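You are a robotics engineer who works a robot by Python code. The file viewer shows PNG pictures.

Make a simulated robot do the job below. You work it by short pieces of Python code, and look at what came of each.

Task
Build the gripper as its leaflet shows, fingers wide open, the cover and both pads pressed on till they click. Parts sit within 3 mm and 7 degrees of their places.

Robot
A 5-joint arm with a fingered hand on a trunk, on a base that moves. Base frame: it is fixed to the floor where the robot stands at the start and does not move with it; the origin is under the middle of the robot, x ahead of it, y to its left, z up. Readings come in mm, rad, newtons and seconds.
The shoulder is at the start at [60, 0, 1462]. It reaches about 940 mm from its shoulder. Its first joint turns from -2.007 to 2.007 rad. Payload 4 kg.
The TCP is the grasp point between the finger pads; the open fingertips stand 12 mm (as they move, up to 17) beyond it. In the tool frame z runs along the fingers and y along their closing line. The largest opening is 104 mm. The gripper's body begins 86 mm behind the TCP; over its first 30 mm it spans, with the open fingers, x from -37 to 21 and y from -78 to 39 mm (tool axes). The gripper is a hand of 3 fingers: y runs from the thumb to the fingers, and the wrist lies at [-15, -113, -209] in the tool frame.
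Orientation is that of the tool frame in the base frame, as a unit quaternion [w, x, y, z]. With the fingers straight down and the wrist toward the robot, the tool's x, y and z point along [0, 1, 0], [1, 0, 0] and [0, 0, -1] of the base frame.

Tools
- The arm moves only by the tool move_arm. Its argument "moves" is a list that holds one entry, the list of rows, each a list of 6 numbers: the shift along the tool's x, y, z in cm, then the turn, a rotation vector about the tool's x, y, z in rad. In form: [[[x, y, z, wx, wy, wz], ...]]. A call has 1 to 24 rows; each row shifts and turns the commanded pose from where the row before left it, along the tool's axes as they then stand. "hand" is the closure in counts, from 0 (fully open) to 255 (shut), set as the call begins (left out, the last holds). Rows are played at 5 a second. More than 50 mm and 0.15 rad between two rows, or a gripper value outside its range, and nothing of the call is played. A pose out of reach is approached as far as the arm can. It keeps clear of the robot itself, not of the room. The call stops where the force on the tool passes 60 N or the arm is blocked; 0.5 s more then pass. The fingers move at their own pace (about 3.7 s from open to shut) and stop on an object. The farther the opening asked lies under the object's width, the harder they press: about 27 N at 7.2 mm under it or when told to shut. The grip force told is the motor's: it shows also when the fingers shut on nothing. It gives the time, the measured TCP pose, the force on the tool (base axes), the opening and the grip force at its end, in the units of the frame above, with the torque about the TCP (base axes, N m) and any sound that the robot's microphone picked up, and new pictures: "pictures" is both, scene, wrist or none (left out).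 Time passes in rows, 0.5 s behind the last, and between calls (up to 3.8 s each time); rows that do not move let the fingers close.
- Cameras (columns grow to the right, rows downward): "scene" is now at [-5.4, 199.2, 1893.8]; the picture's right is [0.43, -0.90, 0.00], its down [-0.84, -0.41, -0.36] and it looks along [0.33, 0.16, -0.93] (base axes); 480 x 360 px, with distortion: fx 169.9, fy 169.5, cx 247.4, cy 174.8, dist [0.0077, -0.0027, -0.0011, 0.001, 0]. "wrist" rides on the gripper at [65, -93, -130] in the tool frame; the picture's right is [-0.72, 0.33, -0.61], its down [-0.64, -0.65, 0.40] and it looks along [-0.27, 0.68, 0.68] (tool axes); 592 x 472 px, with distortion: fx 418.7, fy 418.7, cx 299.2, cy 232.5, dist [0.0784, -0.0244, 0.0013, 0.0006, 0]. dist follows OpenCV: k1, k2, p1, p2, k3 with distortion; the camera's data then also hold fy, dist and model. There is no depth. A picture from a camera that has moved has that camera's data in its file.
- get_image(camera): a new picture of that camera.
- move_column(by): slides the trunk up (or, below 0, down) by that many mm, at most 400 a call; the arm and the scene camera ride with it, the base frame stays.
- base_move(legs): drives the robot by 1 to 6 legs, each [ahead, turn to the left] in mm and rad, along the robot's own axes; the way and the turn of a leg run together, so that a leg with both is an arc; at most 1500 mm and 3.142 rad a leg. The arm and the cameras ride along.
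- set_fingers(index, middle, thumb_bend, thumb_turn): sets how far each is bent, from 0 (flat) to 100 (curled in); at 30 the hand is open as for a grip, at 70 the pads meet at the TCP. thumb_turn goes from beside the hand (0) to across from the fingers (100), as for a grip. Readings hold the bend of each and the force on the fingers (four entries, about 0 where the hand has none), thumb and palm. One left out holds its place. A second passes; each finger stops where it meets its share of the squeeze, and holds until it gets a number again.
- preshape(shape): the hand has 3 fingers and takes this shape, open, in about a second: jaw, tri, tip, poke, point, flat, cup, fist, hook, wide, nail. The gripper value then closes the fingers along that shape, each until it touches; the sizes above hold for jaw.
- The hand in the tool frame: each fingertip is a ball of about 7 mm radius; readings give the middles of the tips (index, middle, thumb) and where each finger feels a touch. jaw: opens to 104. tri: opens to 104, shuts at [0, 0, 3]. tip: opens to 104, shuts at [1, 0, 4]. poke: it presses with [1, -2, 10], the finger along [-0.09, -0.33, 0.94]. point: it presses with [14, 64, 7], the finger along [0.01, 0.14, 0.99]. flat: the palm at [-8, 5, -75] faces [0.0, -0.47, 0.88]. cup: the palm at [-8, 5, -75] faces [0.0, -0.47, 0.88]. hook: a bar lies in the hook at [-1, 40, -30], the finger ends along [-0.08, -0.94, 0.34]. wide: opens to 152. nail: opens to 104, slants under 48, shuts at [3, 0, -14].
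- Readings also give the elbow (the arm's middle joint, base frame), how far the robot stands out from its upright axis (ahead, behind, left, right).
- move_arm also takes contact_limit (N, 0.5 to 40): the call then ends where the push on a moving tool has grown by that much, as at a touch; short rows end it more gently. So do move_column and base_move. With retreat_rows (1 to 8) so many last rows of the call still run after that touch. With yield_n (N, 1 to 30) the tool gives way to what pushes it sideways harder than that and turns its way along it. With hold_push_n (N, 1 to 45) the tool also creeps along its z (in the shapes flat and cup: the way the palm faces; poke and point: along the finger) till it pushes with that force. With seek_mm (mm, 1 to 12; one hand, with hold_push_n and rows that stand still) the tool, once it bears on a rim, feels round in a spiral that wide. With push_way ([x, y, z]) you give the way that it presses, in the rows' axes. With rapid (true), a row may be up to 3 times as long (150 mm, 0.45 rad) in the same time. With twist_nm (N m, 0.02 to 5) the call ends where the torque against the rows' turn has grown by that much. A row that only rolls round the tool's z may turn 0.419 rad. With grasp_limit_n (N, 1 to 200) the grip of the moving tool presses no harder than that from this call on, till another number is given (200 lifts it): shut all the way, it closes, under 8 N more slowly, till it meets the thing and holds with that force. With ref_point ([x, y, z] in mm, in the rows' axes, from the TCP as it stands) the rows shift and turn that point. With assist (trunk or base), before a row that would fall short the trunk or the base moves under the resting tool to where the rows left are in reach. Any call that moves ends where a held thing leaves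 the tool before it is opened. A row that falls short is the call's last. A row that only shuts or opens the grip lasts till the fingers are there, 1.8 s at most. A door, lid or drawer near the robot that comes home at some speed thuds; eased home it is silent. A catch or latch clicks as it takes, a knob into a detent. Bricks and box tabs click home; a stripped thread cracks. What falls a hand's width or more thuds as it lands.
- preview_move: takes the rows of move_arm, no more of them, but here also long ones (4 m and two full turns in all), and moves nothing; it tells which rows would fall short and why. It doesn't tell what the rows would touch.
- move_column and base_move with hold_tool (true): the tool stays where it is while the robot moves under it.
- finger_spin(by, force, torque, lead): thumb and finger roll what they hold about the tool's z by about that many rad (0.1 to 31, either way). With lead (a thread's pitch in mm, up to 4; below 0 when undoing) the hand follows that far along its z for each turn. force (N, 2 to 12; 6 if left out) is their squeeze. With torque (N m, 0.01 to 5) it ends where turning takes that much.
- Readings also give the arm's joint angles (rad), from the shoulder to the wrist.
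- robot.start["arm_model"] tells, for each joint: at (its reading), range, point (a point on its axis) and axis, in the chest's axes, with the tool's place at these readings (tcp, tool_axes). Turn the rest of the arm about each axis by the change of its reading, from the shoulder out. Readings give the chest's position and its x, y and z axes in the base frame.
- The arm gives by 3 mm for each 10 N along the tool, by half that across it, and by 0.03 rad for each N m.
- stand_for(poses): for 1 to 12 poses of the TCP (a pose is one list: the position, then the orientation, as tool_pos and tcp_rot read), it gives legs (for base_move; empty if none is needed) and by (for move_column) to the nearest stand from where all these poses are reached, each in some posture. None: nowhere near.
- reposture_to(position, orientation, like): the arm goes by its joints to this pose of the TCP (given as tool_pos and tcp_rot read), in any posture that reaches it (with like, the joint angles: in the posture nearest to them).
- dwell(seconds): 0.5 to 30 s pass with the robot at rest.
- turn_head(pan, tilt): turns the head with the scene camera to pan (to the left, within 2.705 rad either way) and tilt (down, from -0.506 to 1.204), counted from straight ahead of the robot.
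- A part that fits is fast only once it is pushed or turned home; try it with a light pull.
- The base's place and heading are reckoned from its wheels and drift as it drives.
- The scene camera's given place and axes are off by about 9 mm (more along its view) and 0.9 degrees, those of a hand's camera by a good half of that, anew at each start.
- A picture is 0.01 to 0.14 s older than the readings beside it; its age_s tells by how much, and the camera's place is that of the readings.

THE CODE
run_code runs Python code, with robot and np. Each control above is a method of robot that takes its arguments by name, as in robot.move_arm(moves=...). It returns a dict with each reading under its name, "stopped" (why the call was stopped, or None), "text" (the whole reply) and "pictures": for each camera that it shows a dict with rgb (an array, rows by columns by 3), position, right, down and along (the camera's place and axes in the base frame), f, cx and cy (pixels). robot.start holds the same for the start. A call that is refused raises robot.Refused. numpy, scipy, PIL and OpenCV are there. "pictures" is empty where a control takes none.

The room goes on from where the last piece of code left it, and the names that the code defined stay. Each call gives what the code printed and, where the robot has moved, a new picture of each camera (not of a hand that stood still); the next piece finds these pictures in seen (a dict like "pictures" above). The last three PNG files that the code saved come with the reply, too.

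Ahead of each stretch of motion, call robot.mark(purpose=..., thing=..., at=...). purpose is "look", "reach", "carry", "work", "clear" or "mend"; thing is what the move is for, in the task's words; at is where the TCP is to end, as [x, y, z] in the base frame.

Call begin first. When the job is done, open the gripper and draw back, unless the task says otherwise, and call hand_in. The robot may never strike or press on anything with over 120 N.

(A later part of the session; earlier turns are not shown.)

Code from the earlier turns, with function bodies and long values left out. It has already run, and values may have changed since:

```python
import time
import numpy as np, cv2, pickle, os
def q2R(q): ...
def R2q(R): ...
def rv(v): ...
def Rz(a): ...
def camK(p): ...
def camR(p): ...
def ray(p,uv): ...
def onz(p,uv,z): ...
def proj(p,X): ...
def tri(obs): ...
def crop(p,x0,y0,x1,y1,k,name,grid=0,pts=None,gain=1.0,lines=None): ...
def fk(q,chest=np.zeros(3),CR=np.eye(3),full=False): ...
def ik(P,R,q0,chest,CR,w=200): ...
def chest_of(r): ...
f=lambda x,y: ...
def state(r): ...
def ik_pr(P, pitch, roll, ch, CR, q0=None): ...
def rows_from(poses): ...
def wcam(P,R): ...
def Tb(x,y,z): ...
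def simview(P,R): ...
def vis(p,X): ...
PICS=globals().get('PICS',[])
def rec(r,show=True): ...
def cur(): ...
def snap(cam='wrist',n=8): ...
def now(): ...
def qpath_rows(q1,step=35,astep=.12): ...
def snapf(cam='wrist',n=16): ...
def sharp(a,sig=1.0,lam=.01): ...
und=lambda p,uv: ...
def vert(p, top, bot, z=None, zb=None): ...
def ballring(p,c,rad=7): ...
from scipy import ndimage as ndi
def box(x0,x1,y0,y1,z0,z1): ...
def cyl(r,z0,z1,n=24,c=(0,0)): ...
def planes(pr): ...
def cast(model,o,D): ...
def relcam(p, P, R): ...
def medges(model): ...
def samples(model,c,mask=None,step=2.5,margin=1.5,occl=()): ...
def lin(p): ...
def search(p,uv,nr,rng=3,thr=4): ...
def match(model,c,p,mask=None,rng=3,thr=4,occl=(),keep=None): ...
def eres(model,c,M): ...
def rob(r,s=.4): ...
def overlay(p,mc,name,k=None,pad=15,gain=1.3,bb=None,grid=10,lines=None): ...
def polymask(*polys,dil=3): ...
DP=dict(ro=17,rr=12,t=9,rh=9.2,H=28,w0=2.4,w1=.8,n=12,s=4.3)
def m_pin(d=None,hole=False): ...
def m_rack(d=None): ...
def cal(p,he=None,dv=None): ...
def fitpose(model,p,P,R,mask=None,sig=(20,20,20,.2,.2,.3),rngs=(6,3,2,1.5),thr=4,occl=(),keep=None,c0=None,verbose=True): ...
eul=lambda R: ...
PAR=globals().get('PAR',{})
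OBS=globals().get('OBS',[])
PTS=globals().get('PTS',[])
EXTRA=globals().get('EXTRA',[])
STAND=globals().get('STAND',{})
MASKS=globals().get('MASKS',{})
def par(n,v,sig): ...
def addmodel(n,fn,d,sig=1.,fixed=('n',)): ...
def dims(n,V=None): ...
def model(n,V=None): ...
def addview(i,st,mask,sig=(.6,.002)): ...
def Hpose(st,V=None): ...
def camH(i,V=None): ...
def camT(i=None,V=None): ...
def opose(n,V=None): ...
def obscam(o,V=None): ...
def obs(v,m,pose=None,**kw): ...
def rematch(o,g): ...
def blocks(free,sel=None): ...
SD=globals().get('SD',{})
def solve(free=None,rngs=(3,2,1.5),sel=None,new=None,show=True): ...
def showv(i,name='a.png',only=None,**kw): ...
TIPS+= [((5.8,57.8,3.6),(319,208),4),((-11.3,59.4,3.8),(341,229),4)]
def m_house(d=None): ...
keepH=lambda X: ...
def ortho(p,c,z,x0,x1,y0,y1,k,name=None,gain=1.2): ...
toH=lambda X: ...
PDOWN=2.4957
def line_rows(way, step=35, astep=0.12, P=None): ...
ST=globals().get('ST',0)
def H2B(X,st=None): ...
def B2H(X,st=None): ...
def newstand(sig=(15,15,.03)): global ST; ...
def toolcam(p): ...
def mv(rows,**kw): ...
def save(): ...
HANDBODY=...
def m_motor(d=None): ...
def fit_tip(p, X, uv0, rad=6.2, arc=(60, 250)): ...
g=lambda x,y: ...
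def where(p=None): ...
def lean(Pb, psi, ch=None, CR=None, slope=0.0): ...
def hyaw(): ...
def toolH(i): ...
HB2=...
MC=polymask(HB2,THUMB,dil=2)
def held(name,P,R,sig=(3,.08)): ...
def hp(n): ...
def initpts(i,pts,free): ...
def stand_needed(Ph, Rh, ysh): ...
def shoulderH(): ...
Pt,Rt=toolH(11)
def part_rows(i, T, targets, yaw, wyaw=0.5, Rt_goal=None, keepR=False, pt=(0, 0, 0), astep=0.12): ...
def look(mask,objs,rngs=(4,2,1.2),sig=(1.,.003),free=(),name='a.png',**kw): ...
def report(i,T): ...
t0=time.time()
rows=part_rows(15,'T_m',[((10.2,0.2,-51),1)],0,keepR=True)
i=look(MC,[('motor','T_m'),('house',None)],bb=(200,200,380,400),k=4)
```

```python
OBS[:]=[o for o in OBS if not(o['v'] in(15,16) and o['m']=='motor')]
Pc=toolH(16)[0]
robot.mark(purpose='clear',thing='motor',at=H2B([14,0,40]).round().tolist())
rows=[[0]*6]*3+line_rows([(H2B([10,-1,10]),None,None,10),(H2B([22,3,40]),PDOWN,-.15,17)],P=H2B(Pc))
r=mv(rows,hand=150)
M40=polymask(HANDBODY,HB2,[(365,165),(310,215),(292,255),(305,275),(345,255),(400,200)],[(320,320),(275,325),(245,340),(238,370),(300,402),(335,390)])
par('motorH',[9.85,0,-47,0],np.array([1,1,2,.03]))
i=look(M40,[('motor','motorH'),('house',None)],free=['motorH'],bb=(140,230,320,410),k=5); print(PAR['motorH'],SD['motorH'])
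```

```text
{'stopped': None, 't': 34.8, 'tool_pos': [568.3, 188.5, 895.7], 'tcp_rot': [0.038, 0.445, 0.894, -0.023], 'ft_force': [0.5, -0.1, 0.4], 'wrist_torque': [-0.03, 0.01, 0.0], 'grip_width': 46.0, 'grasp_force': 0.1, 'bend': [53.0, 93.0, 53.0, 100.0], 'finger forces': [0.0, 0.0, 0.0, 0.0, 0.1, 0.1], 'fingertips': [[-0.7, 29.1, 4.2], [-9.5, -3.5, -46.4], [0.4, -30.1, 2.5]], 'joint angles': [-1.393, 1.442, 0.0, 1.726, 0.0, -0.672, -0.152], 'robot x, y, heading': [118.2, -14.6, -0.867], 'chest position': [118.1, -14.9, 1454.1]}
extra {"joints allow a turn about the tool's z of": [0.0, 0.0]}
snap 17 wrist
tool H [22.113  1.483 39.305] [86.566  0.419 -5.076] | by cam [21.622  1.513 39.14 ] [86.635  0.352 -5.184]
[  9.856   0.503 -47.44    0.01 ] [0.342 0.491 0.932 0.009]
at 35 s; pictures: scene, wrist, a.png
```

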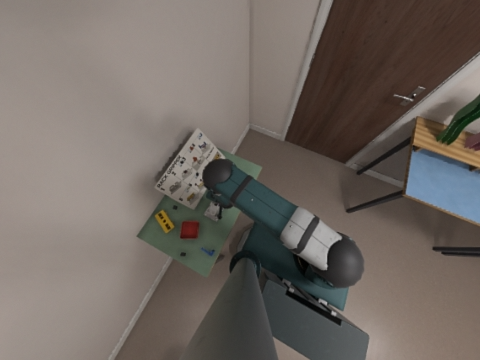

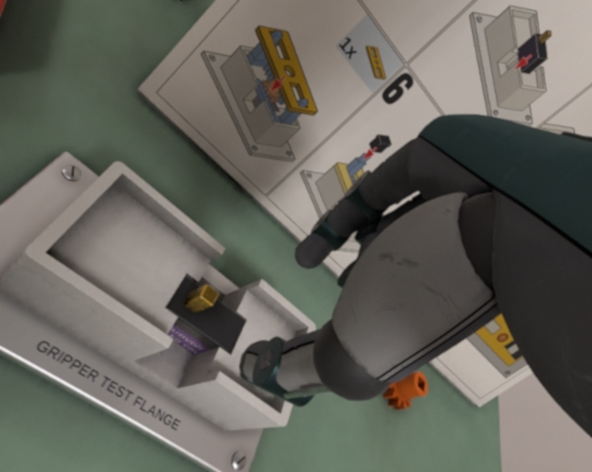

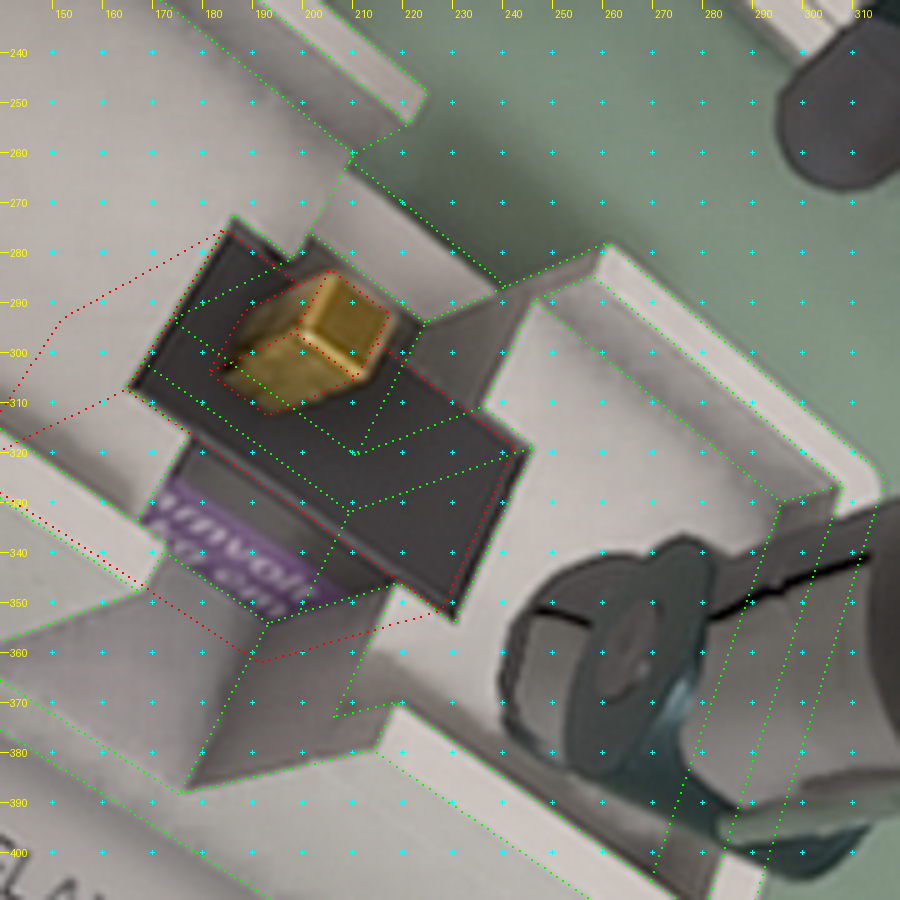

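```python
m=PAR['pin0']; zt=PAR['zt'][0]; G_=np.array([m[0],m[1],zt+22.5]); print(G_,np.degrees(m[2]))
robot.mark(purpose='reach',thing='pinion',at=H2B(G_).round().tolist())
rows=line_rows([(H2B([150,52,32]),PDOWN,0,33),(H2B(G_+[0,0,28]),PDOWN,0,22)],P=H2B(toolH(17)[0]))
r=mv(rows)
i=look(M40,[('pin','pin0')],rngs=(6,3,1.5),bb=(170,220,330,400),k=5); print(toolH(i)[0],PAR['dv%d'%i])
```

```text
[203.155  72.068 -32.459] -3.961853292867473
{'stopped': None, 't': 37.0, 'tool_pos': [740.1, 96.0, 851.1], 'tcp_rot': [-0.001, 0.618, 0.786, -0.002], 'ft_force': [0.4, 0.4, 0.6], 'wrist_torque': [0.01, 0.0, -0.01], 'grip_width': 46.0, 'grasp_force': 0.1, 'bend': [53.0, 93.0, 53.0, 100.0], 'finger forces': [0.0, 0.1, 0.0, 0.1, 0.1, 0.0], 'fingertips': [[-0.7, 29.1, 4.2], [-9.5, -3.5, -46.4], [0.4, -30.1, 2.5]], 'joint angles': [-1.107, 1.686, 0.0, 1.096, 0.0, -0.281, -0.002], 'robot x, y, heading': [118.2, -14.7, -0.867], 'chest position': [118.2, -15.1, 1454.2]}
extra {"joints allow a turn about the tool's z of": [0.0, 0.0]}
snap 18 wrist
tool H [204.014  72.078  -5.295] [63.157  0.251 -0.052] | by cam [204.272  73.18   -5.317] [63.322  0.294 -0.047]
[202.427  72.137  -6.262] [-1.593  0.606 -0.57   0.001  0.003  0.   ]
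at 37 s; pictures: scene, wrist, a.png
```

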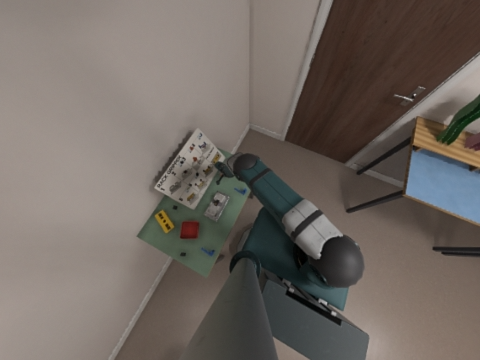

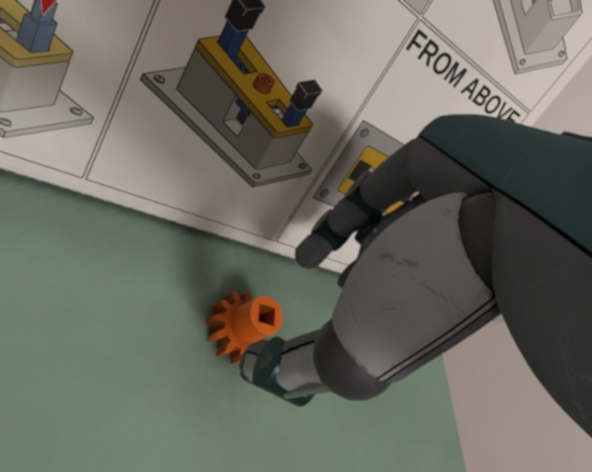

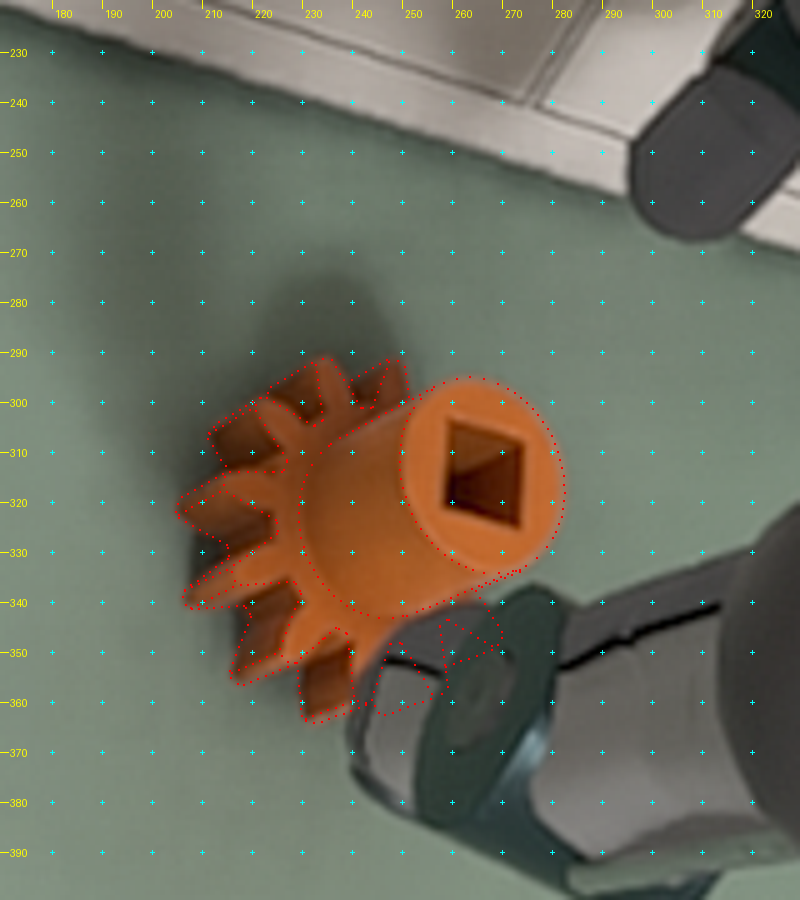

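```python
def m_pin(d=None):
    d=d or DP;M=[cyl(d['rr'],0,d['t'])]
    for i in range(int(d['n'])):
        M.append((np.array([(d['rr']-.6,-d['w0']),(14.5,-d['wm']),(d['ro'],-d['w1']),(d['ro'],d['w1']),(14.5,d['wm']),(d['rr']-.6,d['w0'])])@Rz(i*2*np.pi/d['n'])[:2,:2].T,0,d['t']))
    t=np.radians(np.linspace(-45,45,10)); s=d['s']; poly=np.vstack([d['rh']*np.c_[np.cos(t),np.sin(t)],(s,s),(s,-s)])
    return M+[(poly@Rz(k*np.pi/2)[:2,:2].T,d['t'],d['H']) for k in range(4)]
d=dims('pin'); d['wm']=1.8; d['w0']=2.2; d['w1']=.7; addmodel('pin',m_pin,d,.5)
for o in OBS:
    if o['m']=='pin': o.pop('M',None)
PTS[4].append((18,(85.5,179.5))); PTS[6].append((18,(274.8,240)))
uv=fit_tip(PICS[18],cur()['fingertips'][0],(309,254)); TIPS.append((cur()['fingertips'][0],uv,2))
solve(rngs=(1.5,1.2),show=False); print(dims('pin'),PAR['he'],PAR['zt'],PAR['pin0'],PAR['dv18'],PAR['motorH'])
m=PAR['pin0']; zt=PAR['zt'][0]; G_=np.array([m[0],m[1],zt+22.5])
rows=line_rows([(H2B(G_),None,None,7)],P=H2B(toolH(18)[0]))
r=mv(rows,contact_limit=5)
i=look(M40,[('pin','pin0')],rngs=(4,2,1.5),bb=(200,220,360,400),k=5); Pt,Rt=toolH(i); e=Rt.T@(G_-Pt); print('hub in tool',e,len(OBS[-1]['M']['I']))
```

```text
tip [308.773 254.081] radius mm 6.792714137297619 pred [309.715 257.29 ]
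{'ro': 17.12787796753312, 'rr': 11.507409158453966, 't': 9.505202351740499, 'rh': 9.111670845957505, 'H': 27.40702760018348, 'w0': 1.5931741185003785, 'w1': 0.7259345641240174, 'n': 12, 's': 4.223965676959159, 'wm': 1.8808949571559455} [-0.553  6.659 -8.686  0.007  0.002 -0.005] [-54.282] [203.946  71.836  -0.071] [-1.66   0.856  0.8    0.002  0.001 -0.002] [  9.684   0.232 -47.091   0.009]
PREVIEW would fall short: row 4, 5 (row 4: the arm would meet the robot's body; short by 4.0 mm and 0.0 rad; the last pose is in reach with the trunk moved by -50.0 mm; with assist the robot looks for a place from which the rows are in reach)
fingertips at the last pose, as now bent (base frame): [[772.0, 101.0, 819.0], [742.0, 85.0, 870.0], [715.0, 88.0, 820.0]]
Traceback (most recent call last):
  File "code38", line 16, in <module>
    r=mv(rows,contact_limit=5)
RuntimeError: not in reach
at 37 s; pictures: scene, wrist
```

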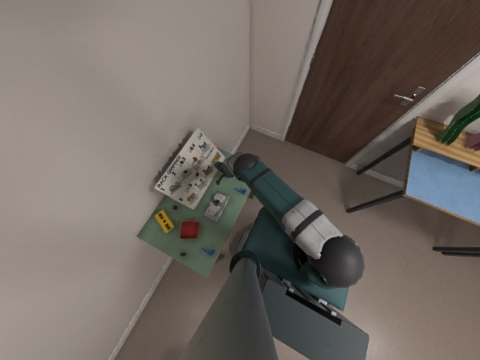

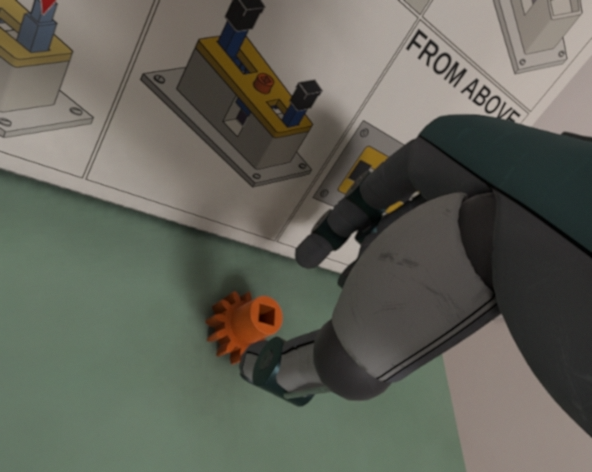

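```python
r=rec(robot.move_column(by=-280,hold_tool=True)); where()
```

```text
{'stopped': None, 't': 41.3, 'tool_pos': [742.6, 95.1, 851.9], 'tcp_rot': [0.001, 0.617, 0.787, -0.002], 'ft_force': [0.1, 0.3, -0.3], 'wrist_torque': [-0.02, -0.01, 0.01], 'grip_width': 46.0, 'grasp_force': 0.0, 'bend': [53.0, 93.0, 53.0, 100.0], 'finger forces': [0.0, 0.0, 0.0, 0.1, 0.0, 0.0], 'fingertips': [[-0.7, 29.1, 4.2], [-9.5, -3.5, -46.4], [0.4, -30.1, 2.5]], 'joint angles': [-1.107, 1.466, 0.0, 1.344, 0.0, -0.312, -0.003], 'robot x, y, heading': [118.2, -14.6, -0.867], 'chest position': [118.1, -14.9, 1385.4]}
extra {'out of reach, approached as far as the arm can': 'row 1'}
tool H [205.472  72.555  -3.149] [63.235  0.11  -0.232]
at 41 s; pictures: scene, wrist
```

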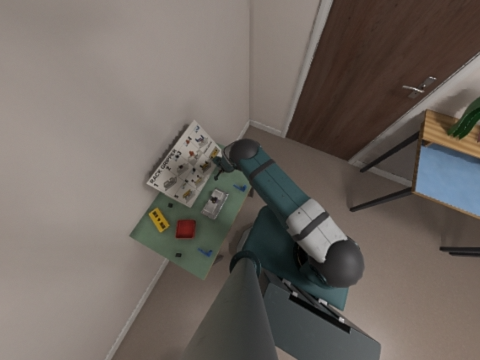

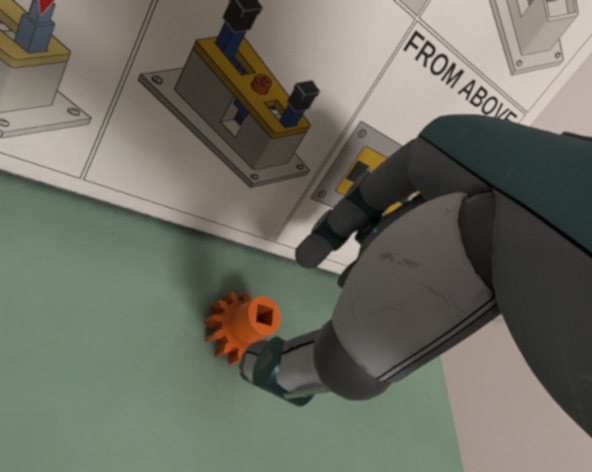

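```python
i=look(M40,[('pin','pin0')],rngs=(5,2,1.5),sig=(1.5,.003),bb=(170,220,330,400),k=5); print(toolH(i)[0])
rows=line_rows([(H2B(G_),None,None,7)],P=H2B(toolH(i)[0]))
r=mv(rows,contact_limit=5)
i=look(M40,[('pin','pin0')],rngs=(5,2,1.5),sig=(1.5,.003),bb=(200,220,360,400),k=5); Pt,Rt=toolH(i); e=Rt.T@(G_-Pt); print('hub in tool',e,len(OBS[-1]['M']['I']),PAR['dv%d'%i])
```

```text
snap 19 wrist
tool H [205.472  72.555  -3.149] [63.235  0.11  -0.232] | by cam [204.904  71.928  -3.708] [63.127  0.152 -0.076]
[202.985  72.1    -3.965]
{'stopped': None, 't': 42.9, 'tool_pos': [742.8, 94.5, 823.2], 'tcp_rot': [0.001, 0.617, 0.787, -0.002], 'ft_force': [0.2, -0.2, -0.2], 'wrist_torque': [-0.01, 0.0, -0.01], 'grip_width': 46.0, 'grasp_force': 0.1, 'bend': [53.0, 93.0, 53.0, 100.0], 'finger forces': [0.0, 0.1, 0.1, 0.0, 0.0, 0.1], 'fingertips': [[-0.7, 29.1, 4.2], [-9.5, -3.5, -46.4], [0.4, -30.1, 2.5]], 'joint angles': [-1.105, 1.55, 0.0, 1.255, 0.0, -0.307, -0.003], 'robot x, y, heading': [118.2, -14.6, -0.867], 'chest position': [118.2, -14.8, 1385.4]}
extra {"joints allow a turn about the tool's z of": [0.0, 0.0]}
snap 20 wrist
tool H [206.058  72.316 -31.849] [63.235  0.11  -0.232] | by cam [204.322  71.457 -31.572] [63.105  0.141 -0.181]
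hub in tool [-0.608  0.306  0.551] 181 [-0.384  1.035  0.356 -0.001  0.     0.001]
at 43 s; pictures: scene, wrist, a.png
```

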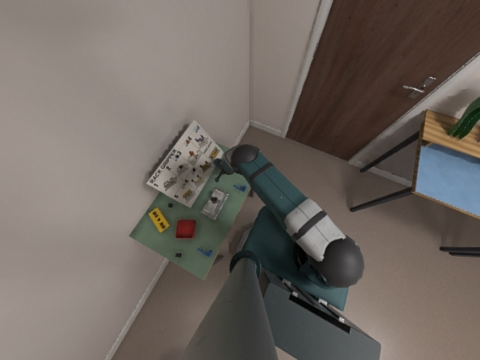

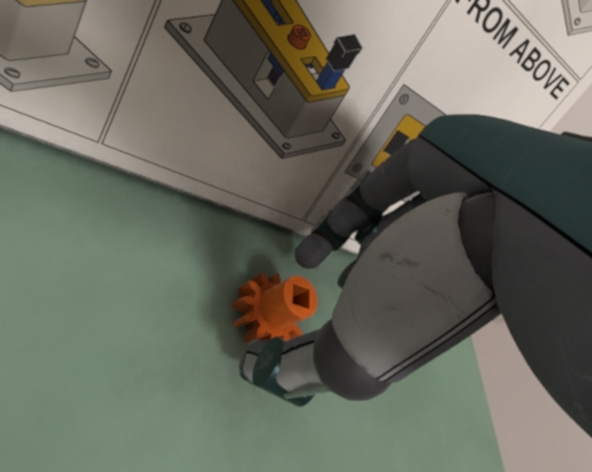

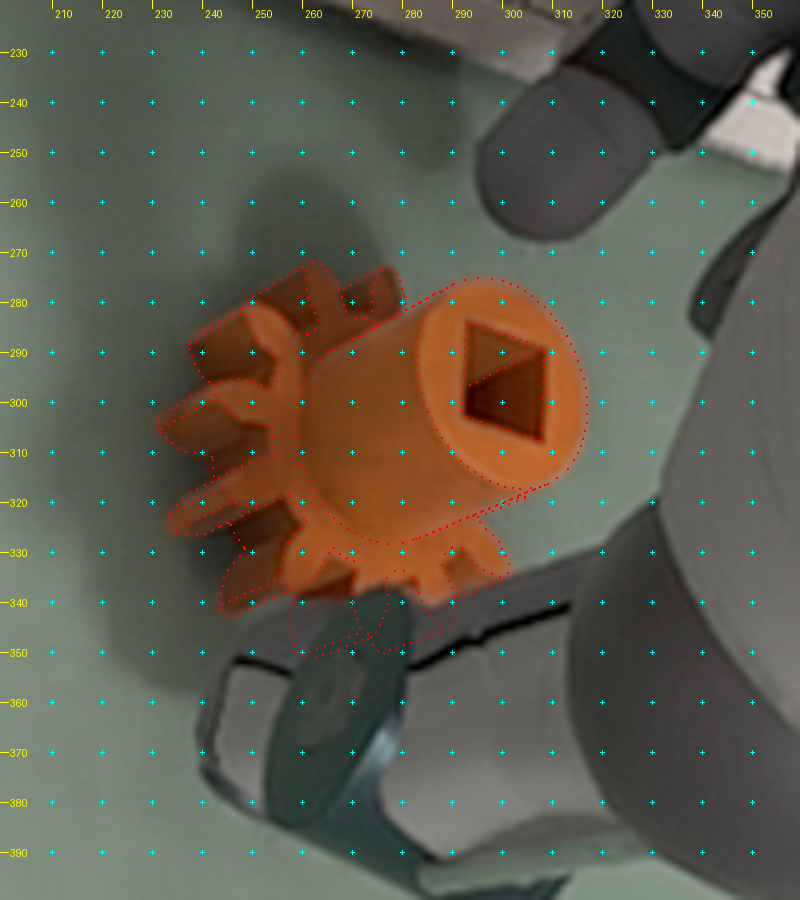

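```python
r=mv([[0]*6]*3,hand=255,grasp_limit_n=14)
ok=14<r['grip_width']<21 and r['grasp_force']>8
if ok:
    robot.mark(purpose='carry',thing='pinion',at=H2B([0,0,12]).round().tolist())
    Pc=toolH(20)[0]; sh,_=shoulderH()
    Pt,Rt=toolH(20); Po,Ro=opose('pin0'); held('T_p',Rt.T@(Po-Pt),Rt.T@Ro,sig=(2,.1))
    Pp,Rp=opose('T_p'); Rg=Rp.T; print(stand_needed(np.array([0,0,12.]),Rg,sh[1]),sh); dx=sh[0]-stand_needed(np.array([0,0,12.]),Rg,sh[1])[0][0]
    rows=line_rows([(H2B(Pc+[0,0,20]),None,None,10),(H2B([dx+40,35,25]),None,None,22),(H2B([dx,0,42]),None,None,20)],P=H2B(Pc))
    r=mv(rows)
    i=look(MC,[('pin','T_p'),('house',None)],rngs=(5,3,1.5),free=['T_p'],sig=(1.5,.003),bb=(200,220,360,400),k=5); report(i,'T_p')
```

```text
{'stopped': None, 't': 46.2, 'tool_pos': [742.7, 94.4, 823.2], 'tcp_rot': [0.001, 0.617, 0.787, -0.002], 'ft_force': [0.3, 0.0, -0.6], 'wrist_torque': [0.01, -0.03, -0.01], 'grip_width': 17.5, 'grasp_force': 8.5, 'bend': [60.0, 99.0, 67.0, 100.0], 'finger forces': [6.1, 0.0, 0.0, 0.0, 6.2, 0.0], 'fingertips': [[-0.5, 20.4, 3.5], [-8.0, -3.2, -56.2], [0.7, -8.1, 2.4]], 'joint angles': [-1.105, 1.55, 0.0, 1.255, 0.0, -0.309, -0.003], 'robot x, y, heading': [118.2, -14.6, -0.867], 'chest position': [118.1, -14.9, 1385.4]}
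extra {'mean force': [-0.01, 0.03, -0.15], 'touch': [[-1.3, 14.9, 2.7], None, [-0.1, -2.7, 1.8]], "joints allow a turn about the tool's z of": [0.0, 0.0]}
(array([-185.43 , -473.609]), np.float64(66.94219997657545), np.float64(395.4855814315593), np.float64(221.5585787540126)) [ -57.156 -473.609  530.351]
{'stopped': None, 't': 48.3, 'tool_pos': [637.5, 105.9, 897.5], 'tcp_rot': [0.001, 0.591, 0.807, 0.0], 'ft_force': [-0.6, -1.1, -0.5], 'wrist_torque': [-0.01, 0.02, 0.0], 'grip_width': 14.8, 'grasp_force': 14.1, 'bend': [61.0, 100.0, 69.0, 100.0], 'finger forces': [11.6, 0.1, 0.1, 0.1, 11.6, 0.0], 'fingertips': [[1.2, 18.7, 3.9], [-7.5, -1.5, -58.8], [0.1, -7.8, 2.6]], 'joint angles': [-1.175, 1.25, 0.0, 1.826, 0.0, -0.581, -0.002], 'robot x, y, heading': [118.2, -14.6, -0.867], 'chest position': [118.2, -15.0, 1385.4]}
extra {'touch': [[-0.5, 15.3, 5.0], None, [-0.8, -2.9, 2.7]], "joints allow a turn about the tool's z of": [0.0, 0.0]}
snap 21 wrist
tool H [128.91   -0.253  42.451] [66.994 -0.068 -0.092] | by cam [126.995  -0.282  42.31 ] [67.037  0.008 -0.064]
he [-0.553  6.659 -8.686] [ 0.385  0.123 -0.267] dv [-0.053 -0.198  0.422] tool [126.988  -0.574  42.576] 
part in H [128.62    1.818  19.949] [ 0.667 -6.036  2.515] [('pin', 71, 0.31), ('house', 373, 0.12)]
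at 48 s; pictures: scene, wrist, a.png
```

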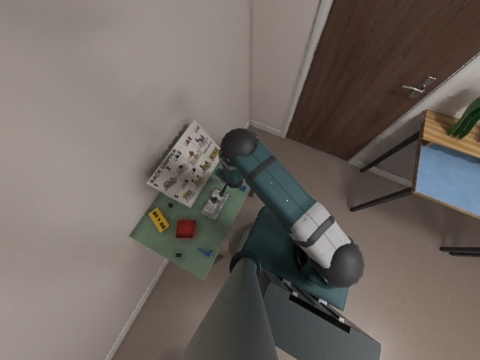

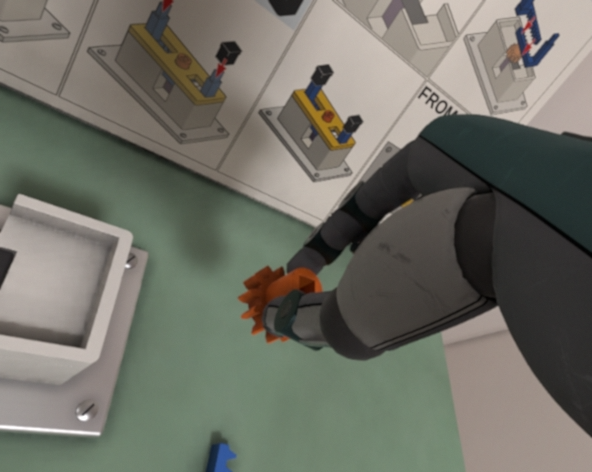

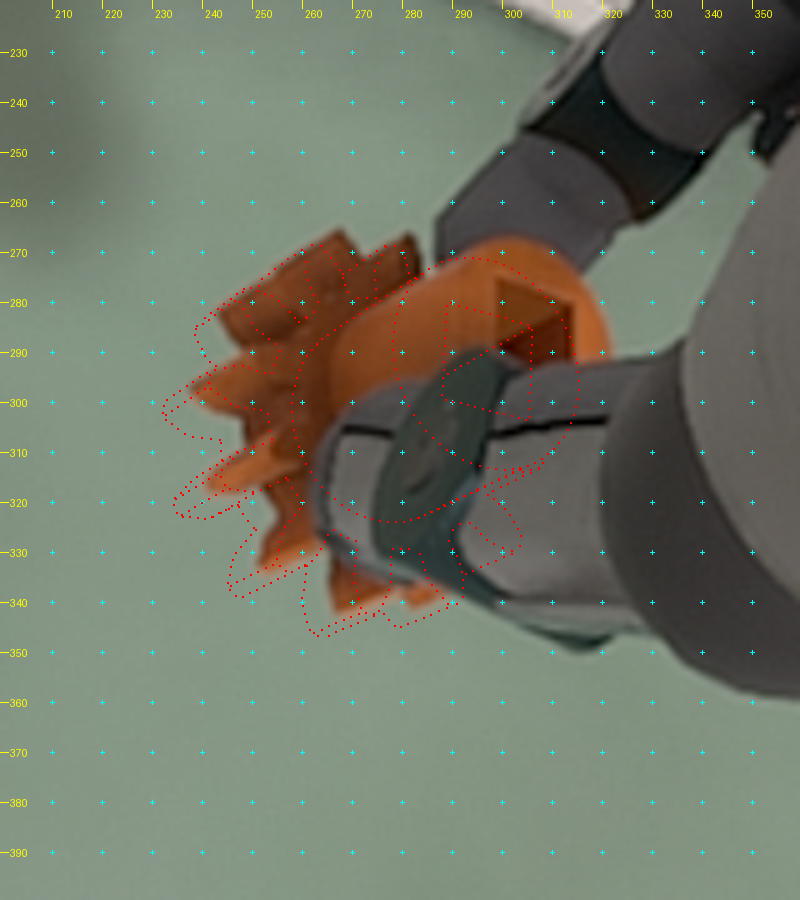

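```python
MC2=polymask([(592,135),(445,112),(415,135),(380,160),(345,195),(320,228),(303,247),(330,262),(345,258),(336,288),(320,315),(325,345),(345,359),(375,359),(498,305),(540,400),(592,445)],[(336,288),(315,292),(296,288),(275,296),(263,310),(261,325),(280,337),(315,350),(332,347)],dil=1)
MASKS[21]=MC2
Pt,Rt=toolH(20); Po,Ro=opose('pin0'); held('T_p',Rt.T@(Po-Pt)+[0,5.8,0],Rt.T@Ro,sig=(1.5,.06))
EXTRA.append((['T_p'],lambda V:np.array([((opose('T_p',V)[0]+opose('T_p',V)[1]@[0,0,19])[1]-6.2)/.7])))
solve(['T_p'],rngs=(3,2,1.2)); showv(21,'a.png',bb=(225,250,335,355),k=9); report(21,'T_p')
```

```text
T_p [-1.546  5.618 23.102] [ 1.76 -0.19 -1.03] +- [0.21 0.39 0.55] [0.76 0.51 0.41]
[(21, 'pin', 143, 0.24)]
he [-0.553  6.659 -8.686] [ 0.385  0.123 -0.267] dv [-0.053 -0.198  0.422] tool [126.988  -0.574  42.576] 
part in H [130.599   3.971  19.468] [ 0.797  0.67  -1.516] [('pin', 143, 0.24), ('house', 373, 0.12)]
at 48 s; pictures: a.png
```

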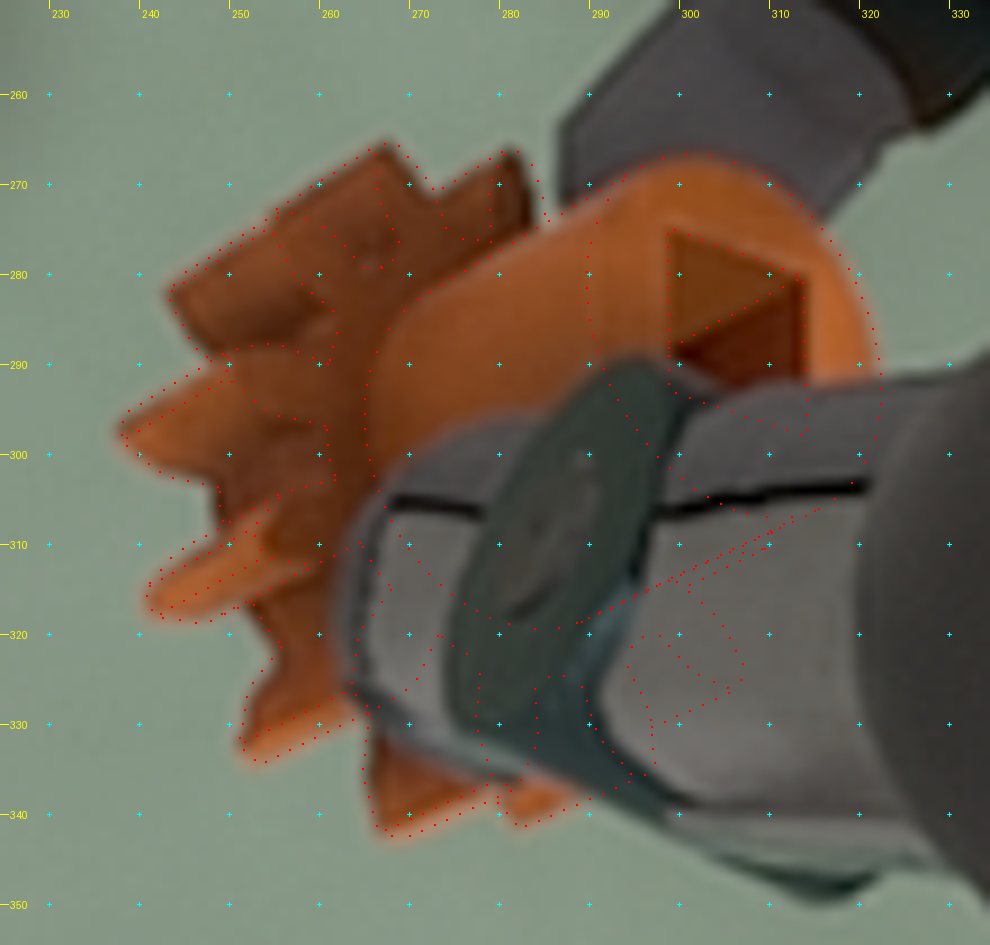

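```python
r=rec(robot.base_move(legs=[[-131,0]])); newstand((6,6,.01))
i=look(MC2,[('pin','T_p'),('house',None),('motor','motorH')],rngs=(10,5,3,1.5),free=['st%d'%ST],sig=(1.5,.003),bb=(20,160,360,440),k=3); report(i,'T_p'); print(shoulderH())
```

```text
pic 22 scene
{'stopped': None, 't': 49.9, 'tool_pos': [555.0, 203.8, 898.1], 'tcp_rot': [0.001, 0.593, 0.805, 0.0], 'ft_force': [0.3, -0.2, 0.3], 'wrist_torque': [-0.01, 0.02, 0.01], 'grip_width': 14.8, 'grasp_force': 13.2, 'bend': [61.0, 100.0, 69.0, 100.0], 'finger forces': [11.5, 0.0, 0.0, 0.0, 11.6, 0.0], 'fingertips': [[1.2, 18.7, 3.9], [-7.5, -1.5, -58.8], [0.1, -7.8, 2.6]], 'joint angles': [-1.175, 1.248, 0.0, 1.824, 0.0, -0.576, 0.0], 'robot x, y, heading': [37.6, 80.6, -0.873], 'chest position': [35.4, 84.8, 1387.2]}
extra {'touch': [[-0.3, 15.7, 4.7], None, [-1.0, -3.1, 2.7]]}
snap 23 wrist
tool H [ 0.888  0.757 43.051] [66.673 -0.068 -0.092] | by cam [ 1.42   0.489 42.714] [66.724  0.013 -0.073]
he [-0.553  6.659 -8.686] [ 0.385  0.123 -0.267] dv [ 0.037 -0.16  -0.198] tool [ 3.219 -0.066 42.456] 
part in H [ 6.763  4.614 19.365] [ 0.615  0.869 -1.149] [('pin', 152, 0.23), ('house', 534, 0.17), ('motor', 39, 0.58)]
(array([-183.755, -473.49 ,  532.151]), np.float64(-0.5195554762227242))
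at 50 s; pictures: scene, wrist, a.png
```

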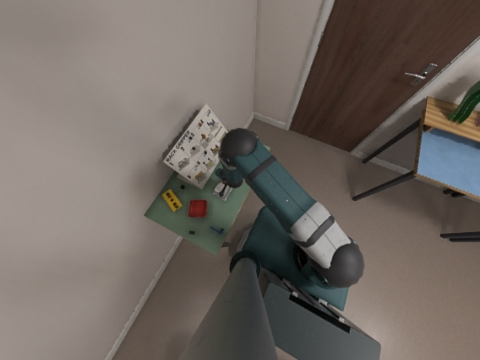

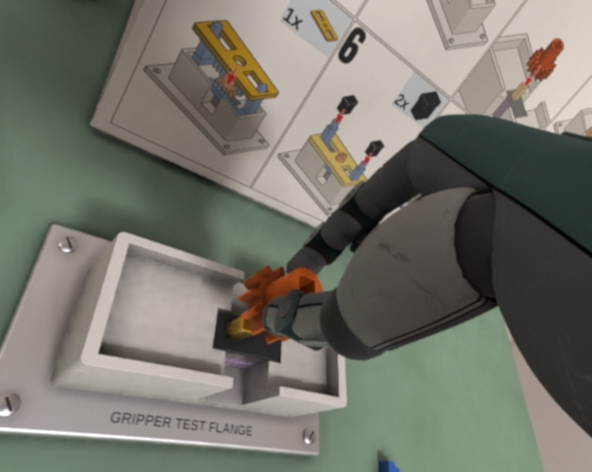

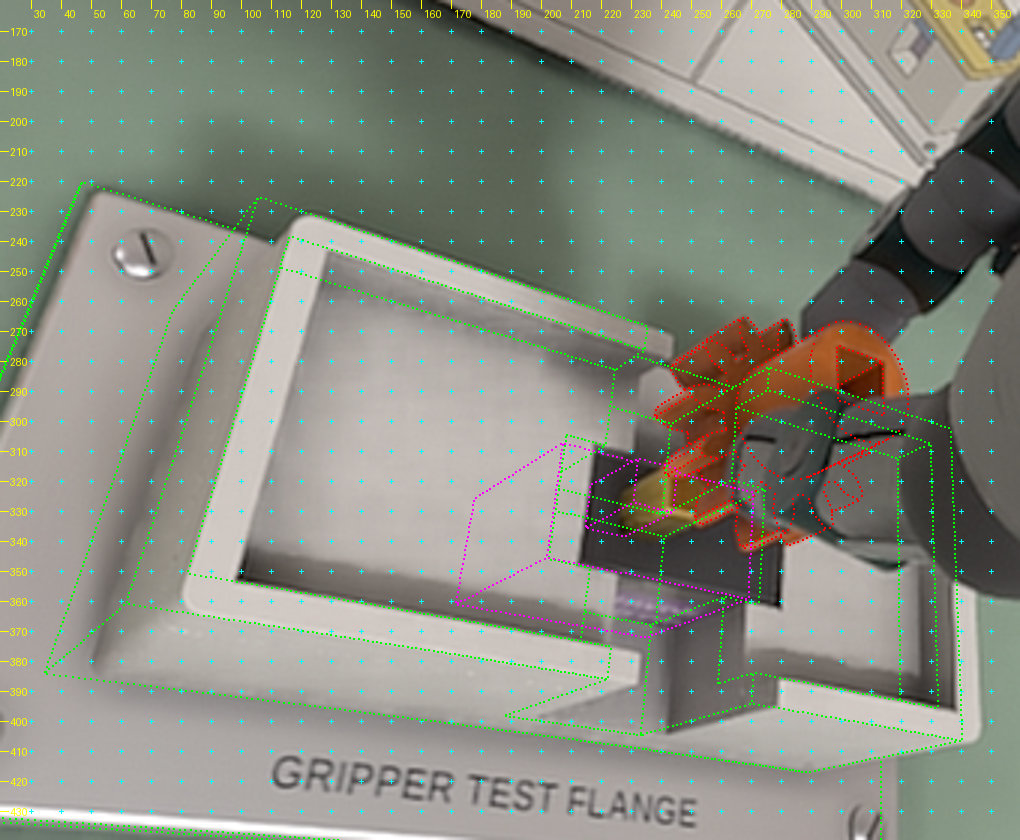

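```python
lib12=r'''
def gradim(p,sg=1.2):
    a=p['rgb'].astype(float); return ndi.gaussian_filter(a,(sg,sg,0),order=(0,1,0)),ndi.gaussian_filter(a,(sg,sg,0),order=(1,0,0))
def coarse(i,name,rng=20,step=.7,yaws=(0,),sel=None,zs=(0,)):
    # grid search over the first two (x, y) entries of a parameter, by the edges' strength
    gx,gy=gradim(PICS[i]); S=[]; mask=MASKS[i]
    for o in (sel or OBS):
        n=o['pose']
        if o['v']!=i or (n!=name and (not name.startswith(('st','dv')) or (n and n.startswith('T_')))): continue
        m=model(o['m']); I,s,uv,nr=samples(m,obscam(o),None,step=4); E=medges(m)
        if len(I): 
            X=E[I,0]+(E[I,1]-E[I,0])*s[:,None]; k=o['keep'](X) if o.get('keep') else np.ones(len(X),bool); S.append((o,X[k],nr[k]))
    res=[]; V=dict(PAR)
    for a in yaws:
      for dz in zs:
        for dx in np.arange(-rng,rng+.01,step):
            for dy in np.arange(-rng,rng+.01,step):
                v=PAR[name].copy(); v[:2]+=[dx,dy]; v[-1]+=a; v[2]+=dz; V[name]=v; sc=0
                for o,X,nr in S:
                    u=proj(obscam(o,V),X).round().astype(int); ok=(u[:,0]>=0)&(u[:,0]<592)&(u[:,1]>=0)&(u[:,1]<472); u=u[ok]; n=nr[ok]
                    g=np.linalg.norm(gx[u[:,1],u[:,0]]*n[:,:1]+gy[u[:,1],u[:,0]]*n[:,1:],axis=1); sc+=(np.minimum(g,15)*(mask[u[:,1],u[:,0]]==0)).sum()
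                res.append((sc,dx,dy,dz,a,v))
    b=max(res,key=lambda x:x[0]); PAR[name]=b[-1]; print('coarse',name,np.round(b[:5],2))
def look(mask,objs,rngs=(4,2,1.2),sig=(1.2,.003),free=(),name='a.png',find=None,**kw):
    p=snapf(); i=len(PICS)-1; addview(i,ST,mask,sig=sig); where(p)
    for m,n in objs: obs(i,m,n,occl=[o for o in objs if o!=(m,n)],**(dict(keep=keepH) if m=='house' else {}))
    if find: coarse(i,'st%d'%ST if 'st%d'%ST in free else 'dv%d'%i,rng=find,step=.8 if find<25 else 1.2)
    solve(['dv%d'%i]+list(free),rngs=rngs,show=False); kw.setdefault('grid',20); showv(i,name,**kw); return i
'''
open('lib12.py','w').write(lib12); exec(lib12)
coarse(23,'st3',rng=10); solve(['st3','dv23'],rngs=(3,2,1.2),show=False); solve(rngs=(1.2,),new=OBS[-5:],show=False)
report(23,'T_p'); showv(23,'a.png',bb=(190,250,340,400),k=6); print(PAR['motorH'],dims('motor'),shoulderH())
```

```text
coarse st3 [5796.85    3.3    -3.7     0.      0.  ]
he [-0.677  6.564 -8.817] [ 0.391  0.13  -0.282] dv [-0.15   0.154  0.893] tool [-2.436 -0.125 43.433] 
part in H [ 1.02   4.36  20.273] [ 0.655  0.88  -1.81 ] [('pin', 150, 0.22), ('house', 600, 0.13), ('motor', 55, 0.17)]
[  9.644   0.161 -47.033   0.013] {'L': 19.500050858392672, 'W': 9.622403393879242, 'H': 34.89381690241182, 'sx': -9.81951160282107, 's': 3.655637963041239, 'sh': 15.645545676245685, 'sa': 0} (array([-190.282, -472.216,  532.295]), np.float64(-0.6185547840583628))
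at 50 s; pictures: a.png
```

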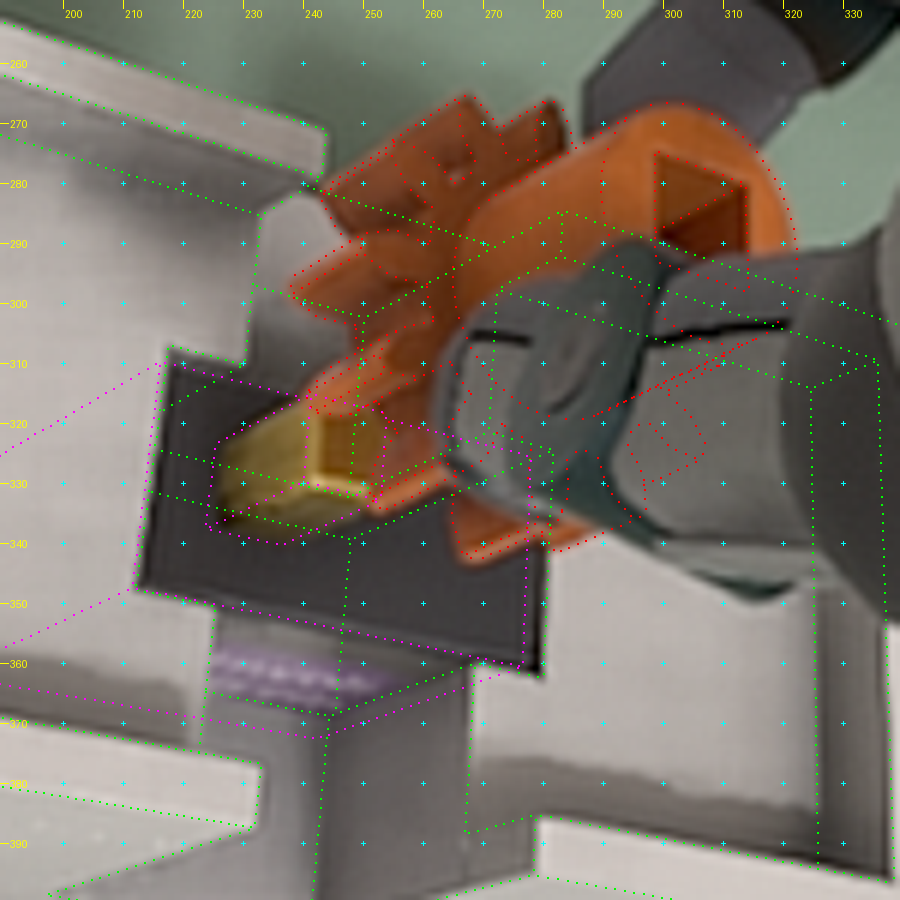

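```python
rows=part_rows(23,'T_p',[((-.1,0.05,6.8),5)],0.01,wyaw=.2)
r=mv(rows)
i=look(MC2,[('pin','T_p'),('house',None),('motor','motorH')],free=['T_p'],bb=(200,240,350,390),k=6); report(i,'T_p')
```

```text
part will stand at [0.682 0.005 0.002] tool [-3.898 -5.169 29.752]
{'stopped': None, 't': 50.8, 'tool_pos': [552.0, 201.6, 884.1], 'tcp_rot': [0.012, 0.592, 0.806, 0.015], 'ft_force': [0.3, 0.1, 0.2], 'wrist_torque': [0.0, -0.01, -0.01], 'grip_width': 14.8, 'grasp_force': 13.9, 'bend': [61.0, 100.0, 69.0, 100.0], 'finger forces': [11.6, 0.0, 0.0, 0.0, 11.7, 0.0], 'fingertips': [[1.2, 18.7, 3.9], [-7.5, -1.5, -58.8], [0.1, -7.8, 2.6]], 'joint angles': [-1.175, 1.295, 0.0, 1.824, 0.0, -0.661, -0.002], 'robot x, y, heading': [37.7, 80.5, -0.873], 'chest position': [37.3, 83.5, 1385.4]}
extra {'touch': [[0.5, 15.2, 4.1], None, [-1.6, -3.2, 4.1]], "joints allow a turn about the tool's z of": [0.0, 0.0]}
snap 24 wrist
tool H [-2.777 -3.315 29.195] [66.808 -2.199 -0.091] | by cam [-4.7   -4.233 29.972] [66.818 -2.124 -0.036]
he [-0.677  6.564 -8.817] [ 0.391  0.13  -0.282] dv [ 0.801 -1.124  0.044] tool [-3.347 -4.902 29.685] 
part in H [0.255 0.171 6.929] [ 0.654  0.09  -0.066] [('pin', 156, 0.21), ('house', 586, 0.11), ('motor', 22, 0.13)]
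at 51 s; pictures: scene, wrist, a.png
```

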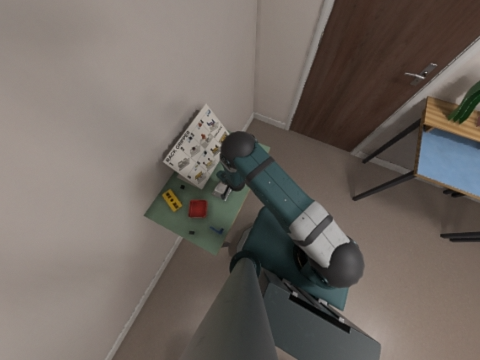

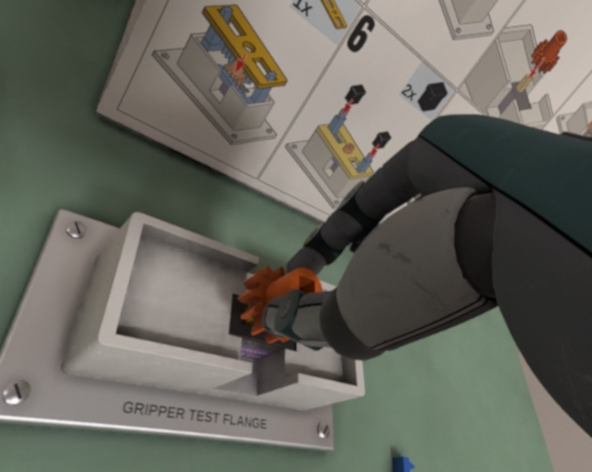

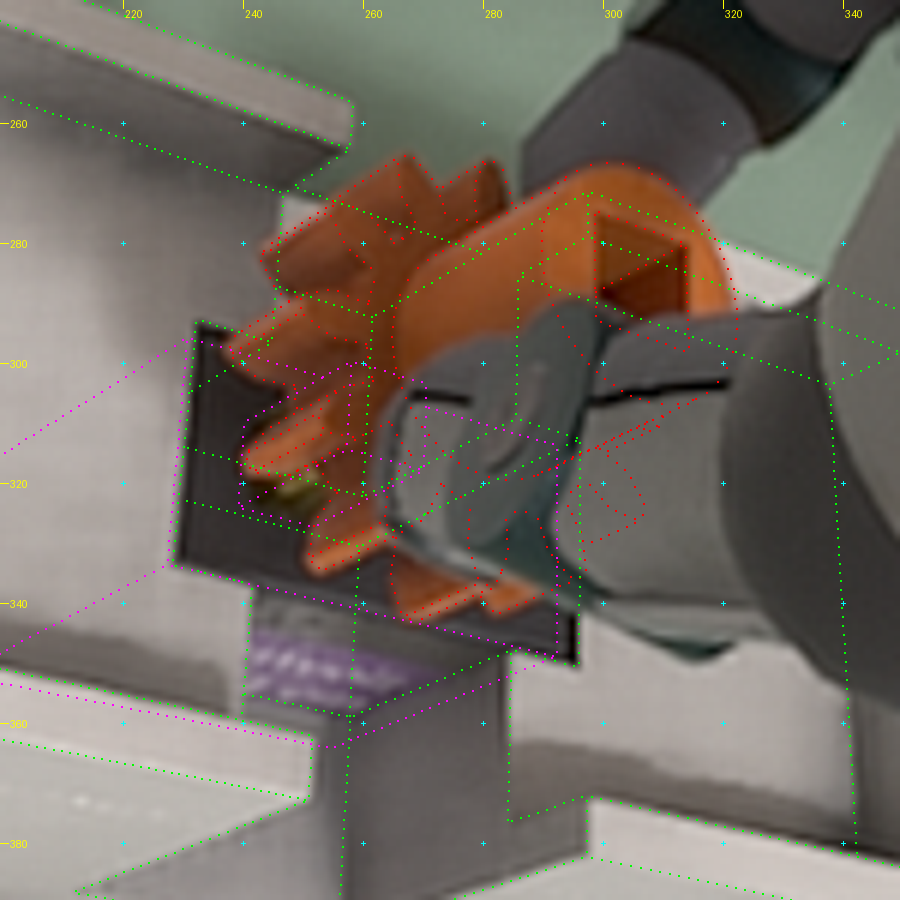

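```python
rows=part_rows(24,'T_p',[((-.1,0.05,5),2),((-.1,0.05,1),1.4),((-.1,0.05,-7),3),((-.1,0.05,-12),1.3)],0.01,keepR=True)
r=mv(rows,contact_limit=3)
held('T_p2',*opose('T_p'),sig=(1,.04))
i=look(MC2,[('pin','T_p2'),('house',None)],free=['T_p2'],bb=(200,240,350,390),k=6); report(i,'T_p2')
```

```text
part will stand at [ 0.685  0.091 -0.066] tool [-3.699 -5.025 10.755]
{'stopped': "stopped in row 11: the force on the tool changed by as much as was asked; the commanded pose now lies on the row's line, as far along as the tool got", 't': 53.8, 'tool_pos': [551.2, 201.2, 867.1], 'tcp_rot': [0.012, 0.592, 0.806, 0.015], 'ft_force': [0.2, -0.3, 1.6], 'wrist_torque': [0.0, 0.01, -0.02], 'grip_width': 14.8, 'grasp_force': 14.0, 'bend': [61.0, 100.0, 69.0, 100.0], 'finger forces': [11.6, 0.0, 0.0, 0.1, 11.7, 0.1], 'fingertips': [[1.2, 18.7, 3.9], [-7.5, -1.5, -58.8], [1.0, -8.2, 2.7]], 'joint angles': [-1.175, 1.344, 0.0, 1.78, 0.0, -0.667, -0.002], 'robot x, y, heading': [37.7, 80.5, -0.873], 'chest position': [37.2, 83.3, 1385.4]}
extra {'touch': [[-0.3, 14.2, 3.3], None, [0.1, -3.2, 3.2]], "joints allow a turn about the tool's z of": [0.0, 0.0], 'stopped in row 11': "the force on the tool changed by as much as was asked; the commanded pose now lies on the row's line, as far along as the tool got"}
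snap 25 wrist
tool H [-2.994 -4.183 12.195] [66.808 -2.199 -0.091] | by cam [-4.497 -4.341 11.097] [66.834 -2.147 -0.023]
he [-0.677  6.564 -8.817] [ 0.391  0.13  -0.282] dv [ 0.766 -0.737  1.724] tool [-3.353 -4.869 12.526] 
part in H [  0.1     0.146 -10.238] [-0.256  0.131 -0.583] [('pin', 144, 0.17), ('house', 577, 0.13)]
at 54 s; pictures: scene, wrist, a.png
```

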